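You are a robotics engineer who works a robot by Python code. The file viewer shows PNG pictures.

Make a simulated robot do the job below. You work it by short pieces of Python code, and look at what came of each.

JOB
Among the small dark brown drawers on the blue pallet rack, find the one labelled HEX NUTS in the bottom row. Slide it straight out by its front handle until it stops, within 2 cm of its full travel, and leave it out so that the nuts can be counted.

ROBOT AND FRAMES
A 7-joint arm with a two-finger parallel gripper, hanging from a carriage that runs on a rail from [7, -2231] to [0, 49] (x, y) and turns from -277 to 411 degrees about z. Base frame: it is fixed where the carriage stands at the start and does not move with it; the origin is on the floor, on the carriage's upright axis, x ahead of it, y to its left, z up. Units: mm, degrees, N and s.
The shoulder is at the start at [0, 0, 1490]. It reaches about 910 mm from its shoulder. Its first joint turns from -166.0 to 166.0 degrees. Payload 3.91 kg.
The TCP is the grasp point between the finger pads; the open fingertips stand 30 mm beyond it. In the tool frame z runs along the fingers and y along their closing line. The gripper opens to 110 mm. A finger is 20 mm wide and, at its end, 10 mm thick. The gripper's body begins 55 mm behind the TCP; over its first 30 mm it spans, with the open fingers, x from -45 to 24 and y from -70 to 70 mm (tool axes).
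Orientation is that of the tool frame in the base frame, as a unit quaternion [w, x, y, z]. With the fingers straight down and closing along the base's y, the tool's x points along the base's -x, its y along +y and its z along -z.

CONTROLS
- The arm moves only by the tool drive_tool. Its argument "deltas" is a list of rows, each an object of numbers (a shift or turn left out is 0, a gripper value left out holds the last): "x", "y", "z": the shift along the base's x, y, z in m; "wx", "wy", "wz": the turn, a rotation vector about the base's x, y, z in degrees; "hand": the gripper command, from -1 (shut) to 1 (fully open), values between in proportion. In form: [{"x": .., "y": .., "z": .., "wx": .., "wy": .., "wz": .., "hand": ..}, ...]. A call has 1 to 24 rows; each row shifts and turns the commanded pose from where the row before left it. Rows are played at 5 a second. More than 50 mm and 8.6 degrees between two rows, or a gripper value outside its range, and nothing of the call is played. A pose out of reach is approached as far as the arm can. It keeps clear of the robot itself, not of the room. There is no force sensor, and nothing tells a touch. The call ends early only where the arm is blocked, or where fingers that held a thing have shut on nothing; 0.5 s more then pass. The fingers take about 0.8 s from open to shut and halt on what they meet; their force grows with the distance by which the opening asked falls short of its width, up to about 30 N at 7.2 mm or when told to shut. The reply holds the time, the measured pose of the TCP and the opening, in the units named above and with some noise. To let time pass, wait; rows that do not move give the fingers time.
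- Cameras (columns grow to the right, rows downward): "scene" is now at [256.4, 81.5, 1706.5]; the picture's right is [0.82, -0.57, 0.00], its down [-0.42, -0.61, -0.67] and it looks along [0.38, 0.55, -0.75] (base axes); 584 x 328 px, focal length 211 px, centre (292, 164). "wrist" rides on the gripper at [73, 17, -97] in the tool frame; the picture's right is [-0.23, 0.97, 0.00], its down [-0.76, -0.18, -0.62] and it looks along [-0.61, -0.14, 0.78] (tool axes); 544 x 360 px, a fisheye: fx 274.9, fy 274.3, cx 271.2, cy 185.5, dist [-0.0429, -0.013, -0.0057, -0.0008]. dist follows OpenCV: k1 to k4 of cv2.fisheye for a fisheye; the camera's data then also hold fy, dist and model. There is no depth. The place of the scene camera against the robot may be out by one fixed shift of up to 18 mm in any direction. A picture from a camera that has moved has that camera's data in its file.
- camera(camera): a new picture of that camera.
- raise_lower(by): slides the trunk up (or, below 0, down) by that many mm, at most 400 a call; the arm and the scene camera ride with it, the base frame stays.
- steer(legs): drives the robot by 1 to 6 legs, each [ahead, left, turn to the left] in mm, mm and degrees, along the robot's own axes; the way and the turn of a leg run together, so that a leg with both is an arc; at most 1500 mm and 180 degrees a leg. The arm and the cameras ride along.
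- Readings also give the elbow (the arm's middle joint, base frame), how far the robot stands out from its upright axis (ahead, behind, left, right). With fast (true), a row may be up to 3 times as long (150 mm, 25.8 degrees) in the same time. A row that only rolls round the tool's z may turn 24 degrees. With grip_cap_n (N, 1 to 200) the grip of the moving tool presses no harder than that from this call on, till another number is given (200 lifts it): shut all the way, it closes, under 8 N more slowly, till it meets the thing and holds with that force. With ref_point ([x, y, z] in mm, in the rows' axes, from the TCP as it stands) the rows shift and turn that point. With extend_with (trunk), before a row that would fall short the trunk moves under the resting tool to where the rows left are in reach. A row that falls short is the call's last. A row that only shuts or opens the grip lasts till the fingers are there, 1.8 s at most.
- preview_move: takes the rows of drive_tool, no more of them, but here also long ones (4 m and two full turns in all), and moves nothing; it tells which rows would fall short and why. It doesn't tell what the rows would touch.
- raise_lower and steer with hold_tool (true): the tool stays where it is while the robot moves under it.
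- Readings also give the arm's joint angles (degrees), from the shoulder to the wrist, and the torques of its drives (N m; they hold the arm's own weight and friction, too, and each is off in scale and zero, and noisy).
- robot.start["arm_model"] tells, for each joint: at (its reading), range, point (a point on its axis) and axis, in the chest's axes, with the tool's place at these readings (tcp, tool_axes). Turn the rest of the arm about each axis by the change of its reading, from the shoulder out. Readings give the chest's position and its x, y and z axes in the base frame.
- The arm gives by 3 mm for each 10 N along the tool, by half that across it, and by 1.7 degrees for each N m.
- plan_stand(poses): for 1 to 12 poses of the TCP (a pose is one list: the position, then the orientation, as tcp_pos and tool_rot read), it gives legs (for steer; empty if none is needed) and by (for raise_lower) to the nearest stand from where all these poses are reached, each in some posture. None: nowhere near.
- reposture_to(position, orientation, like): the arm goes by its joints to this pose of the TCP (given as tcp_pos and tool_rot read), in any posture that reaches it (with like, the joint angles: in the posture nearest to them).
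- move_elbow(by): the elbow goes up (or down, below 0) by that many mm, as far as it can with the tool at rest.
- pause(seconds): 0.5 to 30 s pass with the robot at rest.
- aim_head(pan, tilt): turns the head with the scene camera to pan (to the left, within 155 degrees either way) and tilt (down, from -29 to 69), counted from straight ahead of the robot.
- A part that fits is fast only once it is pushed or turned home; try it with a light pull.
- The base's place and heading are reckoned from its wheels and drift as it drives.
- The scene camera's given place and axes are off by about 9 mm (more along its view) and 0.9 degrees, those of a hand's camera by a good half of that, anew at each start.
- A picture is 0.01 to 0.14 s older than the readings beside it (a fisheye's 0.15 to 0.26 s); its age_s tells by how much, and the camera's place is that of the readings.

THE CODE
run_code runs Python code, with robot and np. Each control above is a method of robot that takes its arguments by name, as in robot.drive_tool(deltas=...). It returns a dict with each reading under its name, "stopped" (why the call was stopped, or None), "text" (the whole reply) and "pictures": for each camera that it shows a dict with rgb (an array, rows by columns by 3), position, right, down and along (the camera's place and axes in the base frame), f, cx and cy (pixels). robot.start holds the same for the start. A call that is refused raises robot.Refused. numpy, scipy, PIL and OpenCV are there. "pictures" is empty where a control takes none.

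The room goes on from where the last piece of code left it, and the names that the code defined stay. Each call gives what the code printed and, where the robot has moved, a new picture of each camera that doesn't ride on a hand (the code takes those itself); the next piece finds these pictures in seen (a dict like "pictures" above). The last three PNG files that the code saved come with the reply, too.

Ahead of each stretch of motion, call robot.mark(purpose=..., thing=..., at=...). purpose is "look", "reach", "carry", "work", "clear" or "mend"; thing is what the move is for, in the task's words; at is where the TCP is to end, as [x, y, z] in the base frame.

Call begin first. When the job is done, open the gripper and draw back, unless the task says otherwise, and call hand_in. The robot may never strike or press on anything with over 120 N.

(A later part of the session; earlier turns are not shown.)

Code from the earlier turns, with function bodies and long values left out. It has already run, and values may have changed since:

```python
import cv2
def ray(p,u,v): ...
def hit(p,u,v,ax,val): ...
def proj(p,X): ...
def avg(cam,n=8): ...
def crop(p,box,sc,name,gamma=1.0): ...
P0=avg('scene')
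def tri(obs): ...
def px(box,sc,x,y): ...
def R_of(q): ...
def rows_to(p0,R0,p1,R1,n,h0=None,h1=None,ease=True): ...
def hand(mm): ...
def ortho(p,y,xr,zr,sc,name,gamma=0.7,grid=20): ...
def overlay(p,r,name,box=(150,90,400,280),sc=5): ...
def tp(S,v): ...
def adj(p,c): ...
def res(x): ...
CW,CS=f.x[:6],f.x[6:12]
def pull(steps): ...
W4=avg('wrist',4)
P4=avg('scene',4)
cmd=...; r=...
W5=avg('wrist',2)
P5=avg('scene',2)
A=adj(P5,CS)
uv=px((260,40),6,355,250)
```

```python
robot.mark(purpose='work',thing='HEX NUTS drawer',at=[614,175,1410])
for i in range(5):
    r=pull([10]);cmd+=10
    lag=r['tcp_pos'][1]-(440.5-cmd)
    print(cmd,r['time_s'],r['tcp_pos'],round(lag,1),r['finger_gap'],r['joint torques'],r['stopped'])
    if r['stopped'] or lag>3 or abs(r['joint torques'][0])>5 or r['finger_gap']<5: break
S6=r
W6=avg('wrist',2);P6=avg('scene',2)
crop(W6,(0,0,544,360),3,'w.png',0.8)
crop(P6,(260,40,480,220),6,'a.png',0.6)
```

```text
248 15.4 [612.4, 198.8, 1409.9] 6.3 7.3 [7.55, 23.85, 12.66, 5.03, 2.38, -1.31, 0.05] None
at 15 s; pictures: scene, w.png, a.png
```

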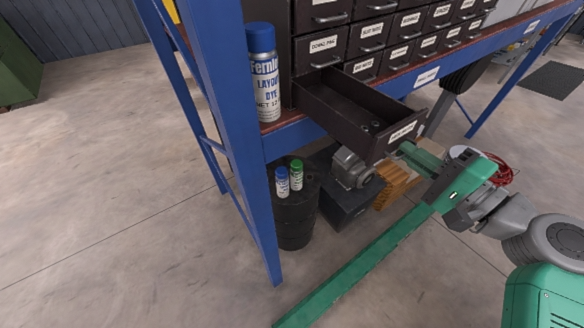

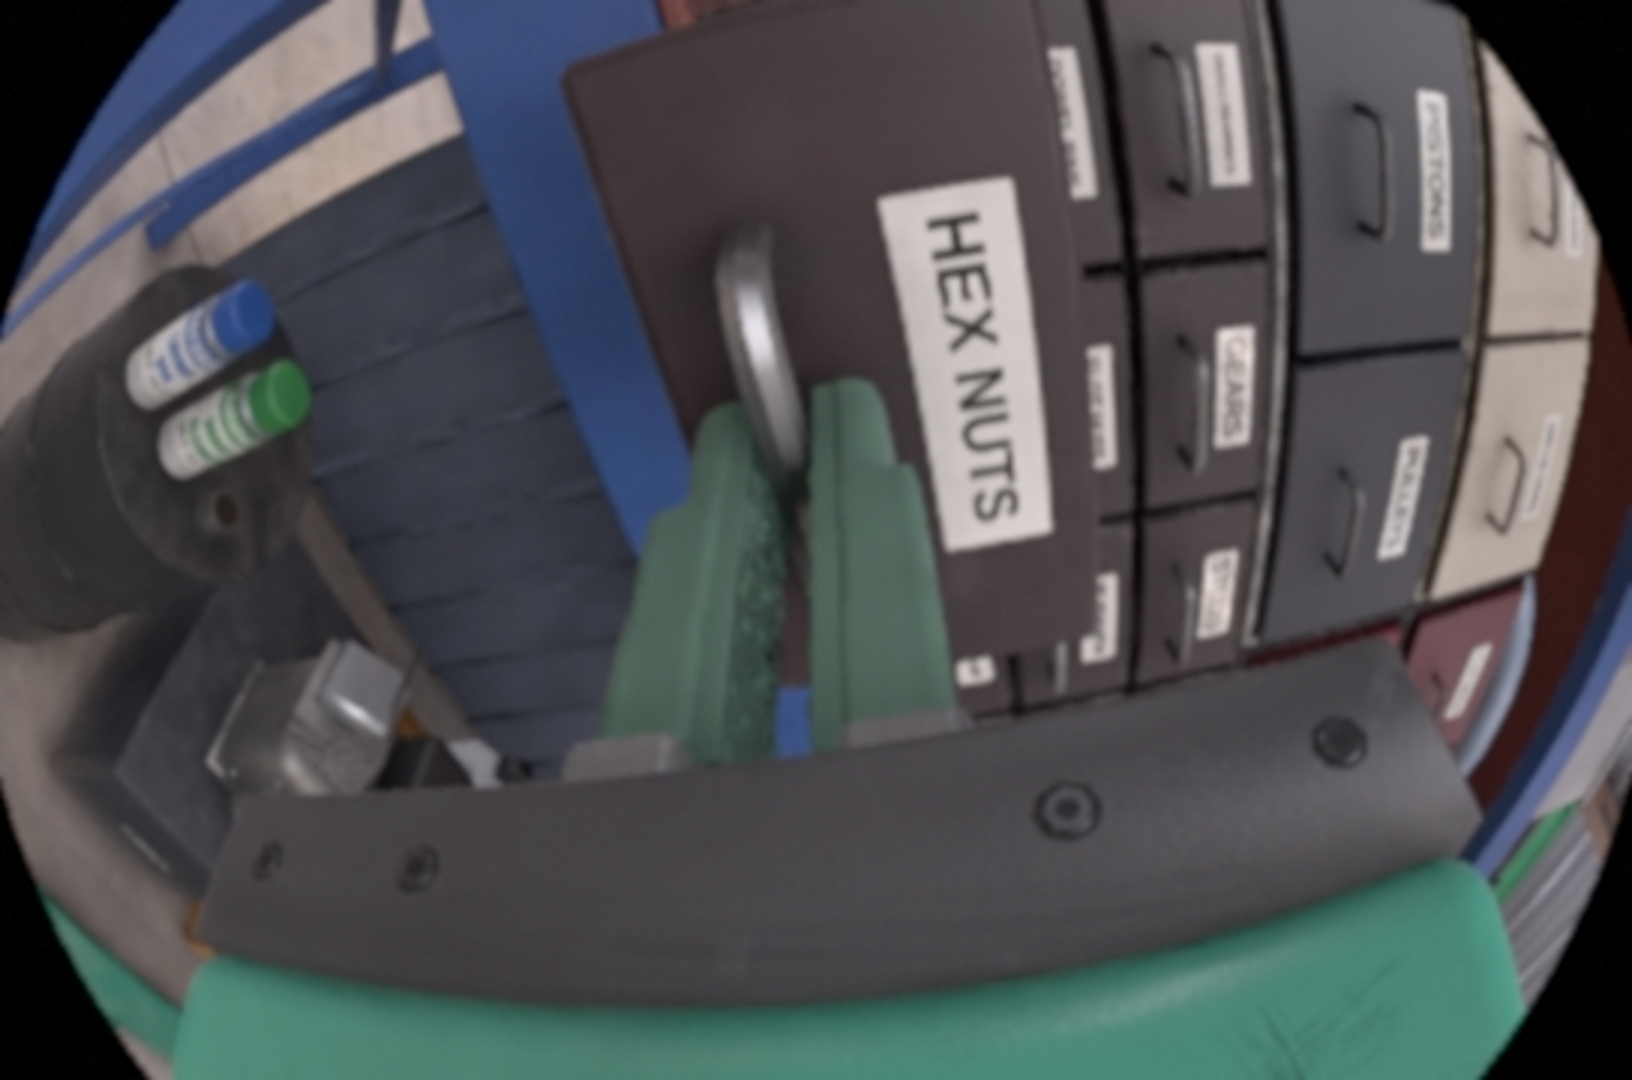

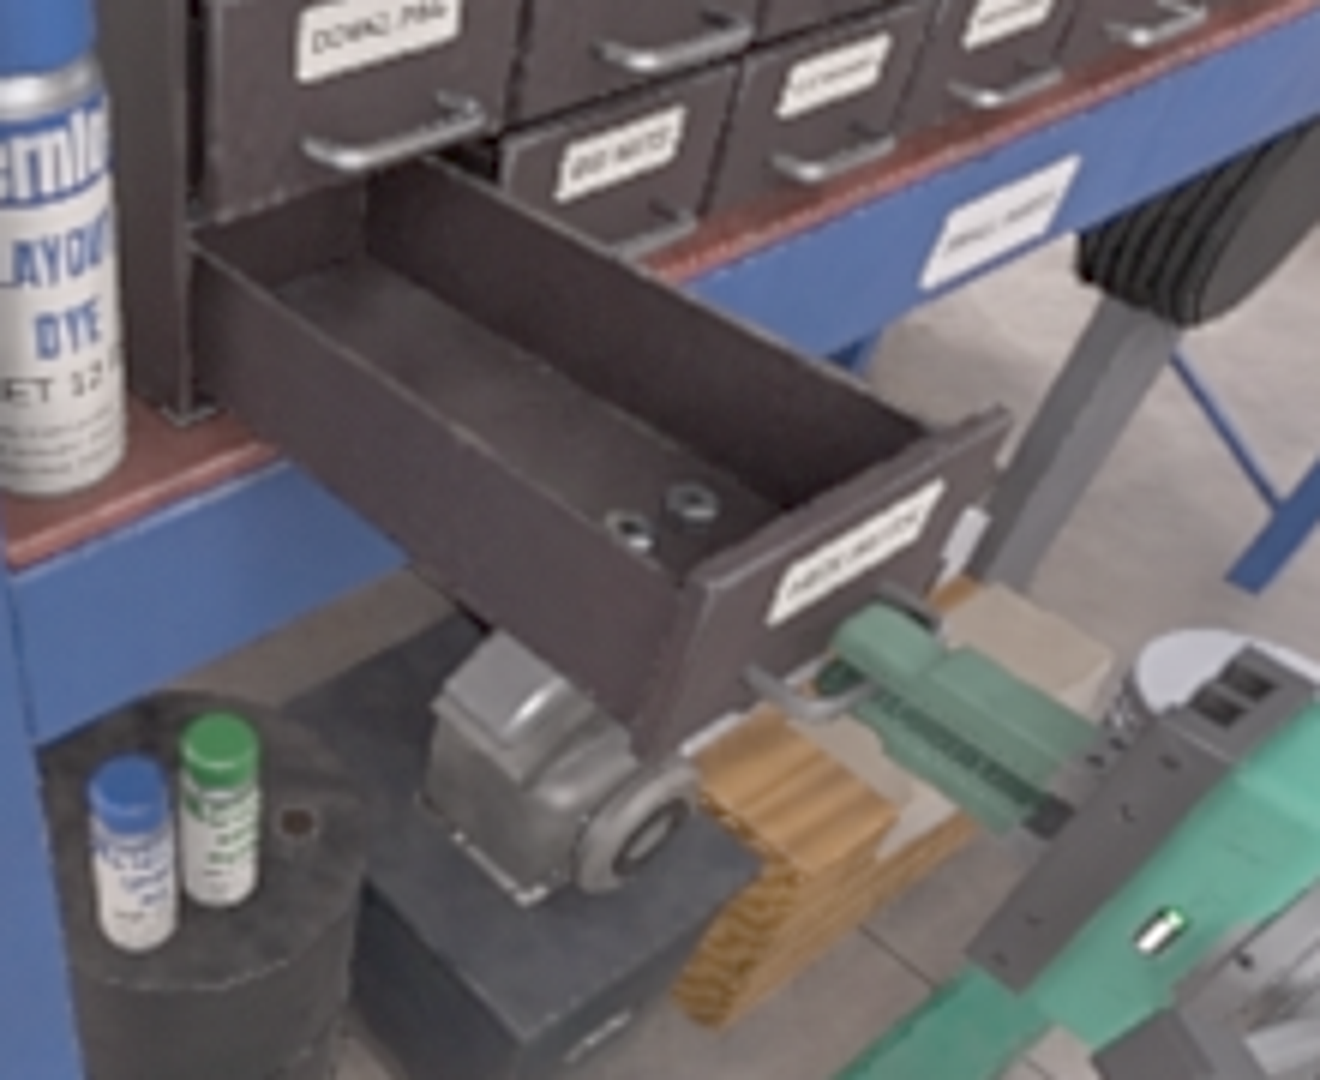

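```python
robot.mark(purpose='work',thing='HEX NUTS drawer',at=[613,198,1410])
r=pull([4]);cmd+=4
print(cmd,r['tcp_pos'],round(r['tcp_pos'][1]-(440.5-cmd),1),r['finger_gap'],r['joint torques'],r['stopped'])
S7=r;W7=avg('wrist',2);P7=avg('scene',4)
print(W6['position'],W7['position'])
crop(W7,(0,0,544,360),2,'w.png',0.8)
```

```text
252 [612.4, 198.8, 1409.9] 10.3 7.3 [12.01, 24.32, 14.37, 3.3, 2.37, -1.36, 0.06] None
[ 540.7  100.9 1427.5] [ 540.8  100.7 1427.5]
at 16 s; pictures: scene, w.png
```

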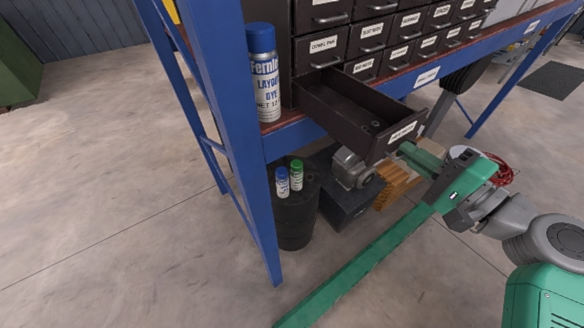

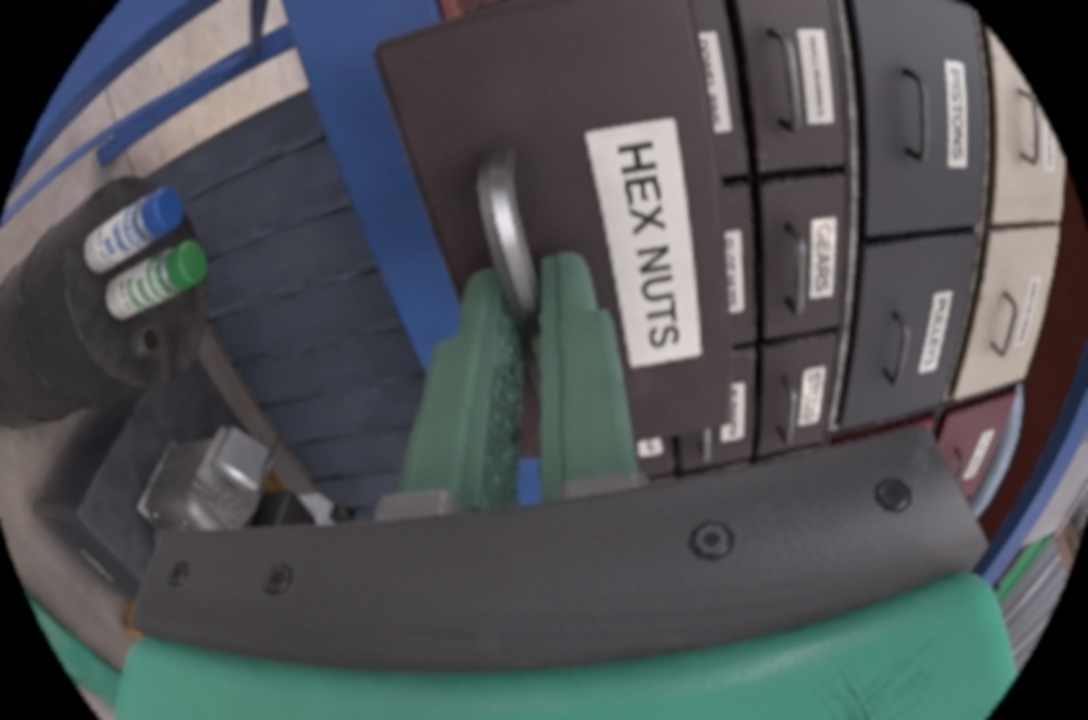

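```python
rows=[dict(y=0.007),dict(hand=hand(35))]+[dict(y=-d/1000,hand=hand(g)) for d,g in[(10,50),(20,70),(28,90),(28,110),(20,110),(10,110)]]
pv=robot.preview_move(deltas=rows)['text'];print(pv)
if 'every row is in reach' in pv:
    robot.mark(purpose='clear',thing='front handle of the HEX NUTS drawer',at=[613,80,1410])
    r=robot.drive_tool(deltas=rows);print(r['text'])
    W8=avg('wrist',4);P8=avg('scene',4)
    crop(W8,(0,0,544,360),3,'w.png',0.8)
    crop(P8,(260,40,480,220),6,'a.png',0.6)
    def labc(p,box):
        g=p['rgb'][box[1]:box[3],box[0]:box[2]].min(2)>120
        n,l,st,c=cv2.connectedComponentsWithStats(g.astype(np.uint8));k=1+np.argmax(st[1:,4]);return c[k]+box[:2]
    for p,b in[(P0,(304,68,336,92)),(P7,(384,117,419,146)),(P8,(384,117,419,146))]:
        c=labc(p,b);print(c,hit(adj(p,CS),*c,2,1442.5))
```

```text
every row is in reach
time_s: 18.1
tcp_pos: [612.9, 78.7, 1410.6]
tool_rot: [-0.001, 0.0, 0.707, 0.707]
finger_gap: 110.0
joint angles: [37.8, 62.6, -55.8, 64.9, 136.1, -77.5, 15.3]
joint torques: [-0.29, 22.75, 7.81, 5.25, 1.25, 0.09, 0.05]
elbow: [274.4, -172.9, 1344.7]
joints allow a turn about the tool's z of: [170.0, -190.0]
trunk travel left (down, up): [-412.0, 168.0]
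robot x, y, heading: [2.3, 0.0, -0.2]
stands out: [660.0, 99.0, 132.0, 255.0]
chest position: [-0.6, -0.5, 1490.0]
chest axes: [[1.0, 0.0, 0.0], [0.0, 1.0, 0.0], [0.0, 0.0, 1.0]]
head pan, tilt: [55.3, 48.2]
[318.72571429  80.31428571] [ 609.8973188   483.49830408 1442.5       ]
[402.07386364 131.85227273] [ 616.6725079   237.55844644 1442.5       ]
[401.4972067  130.63128492] [ 616.88747885  237.60124023 1442.5       ]
at 18 s; pictures: scene, w.png, a.png
```

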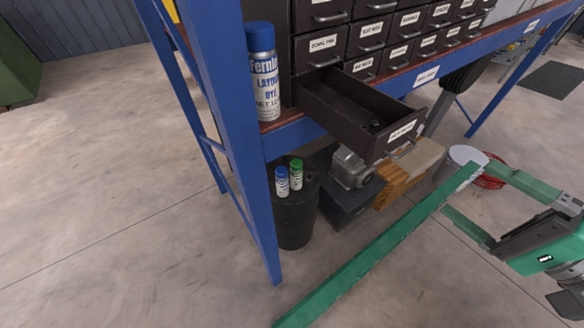

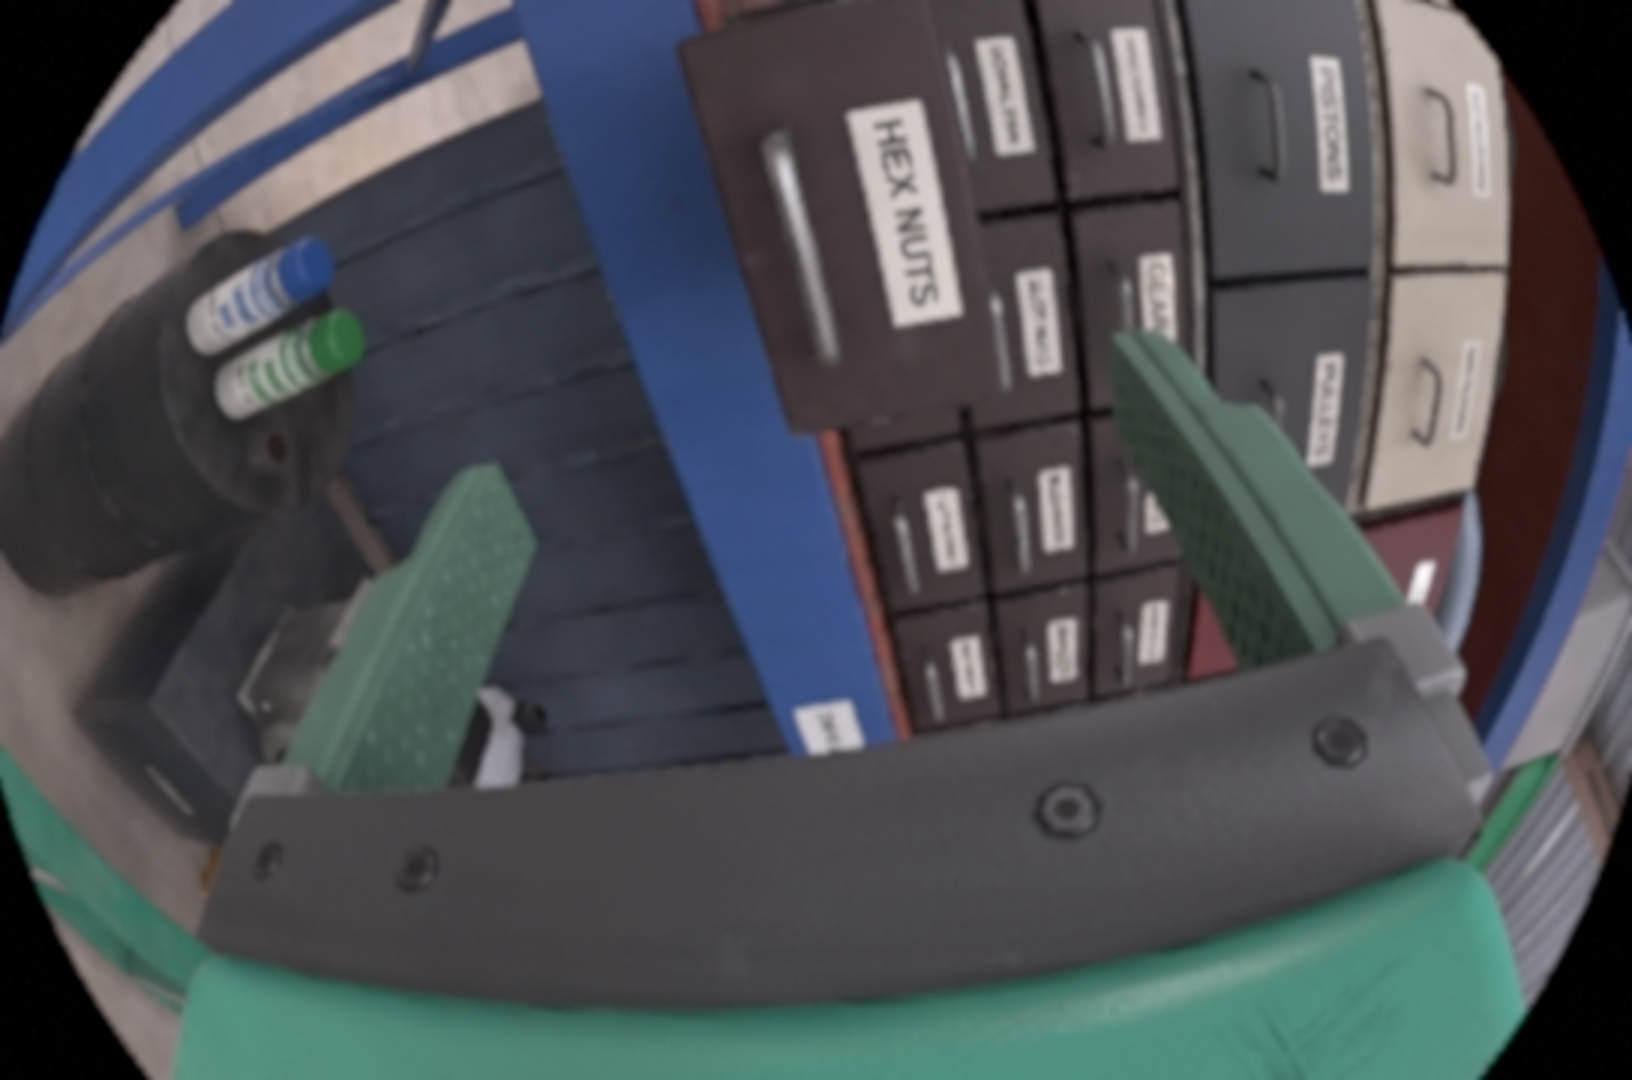

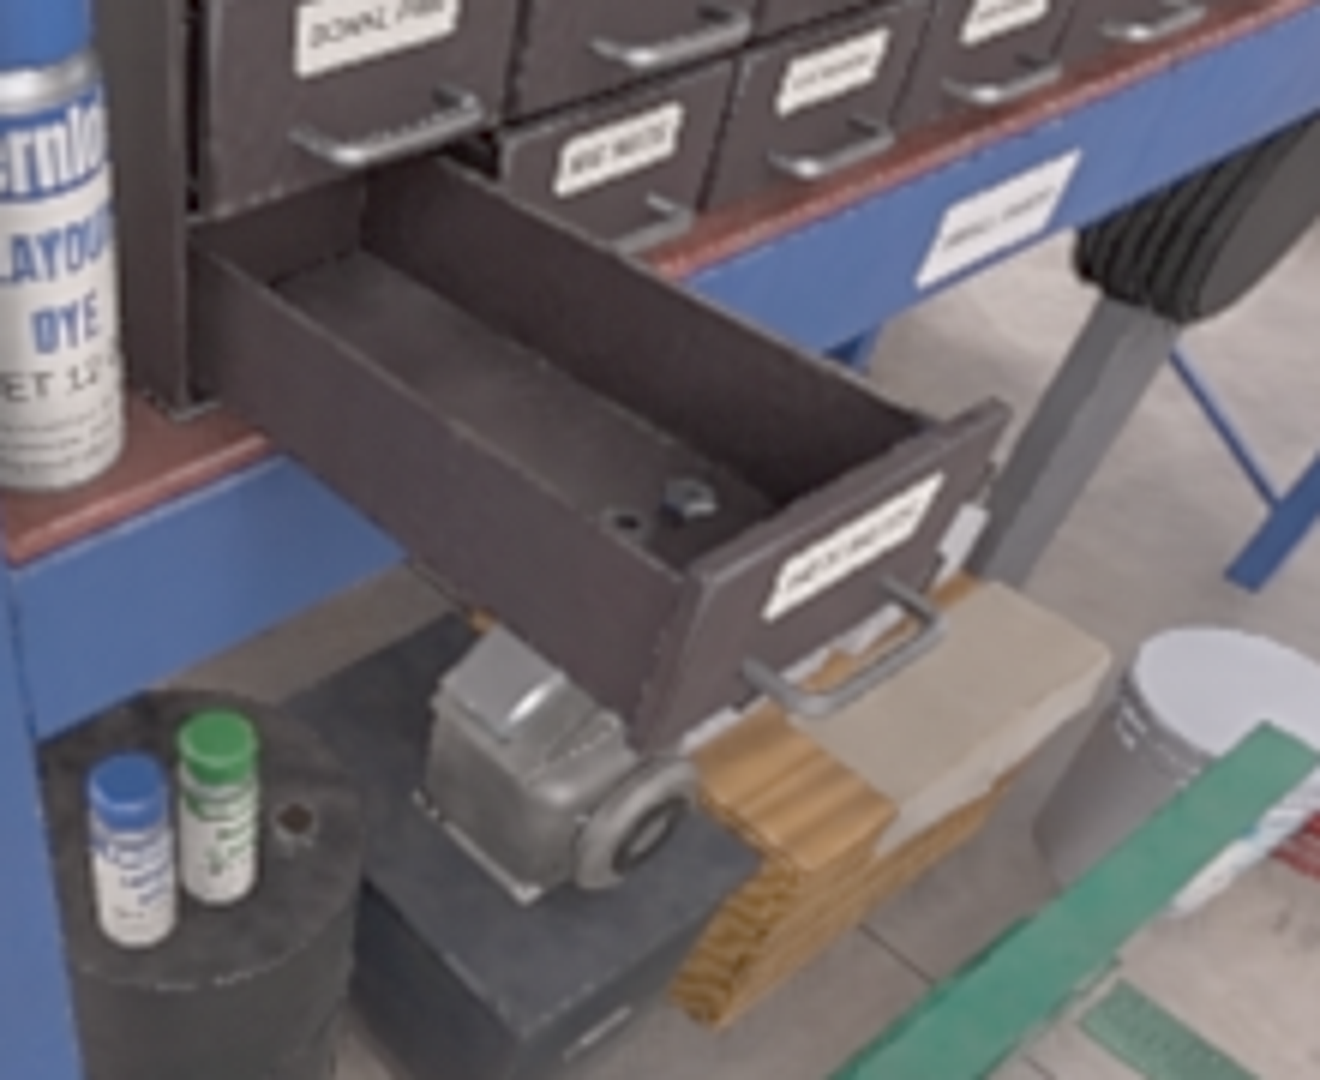

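Request:
hand_in()

```text
Handed in.
```

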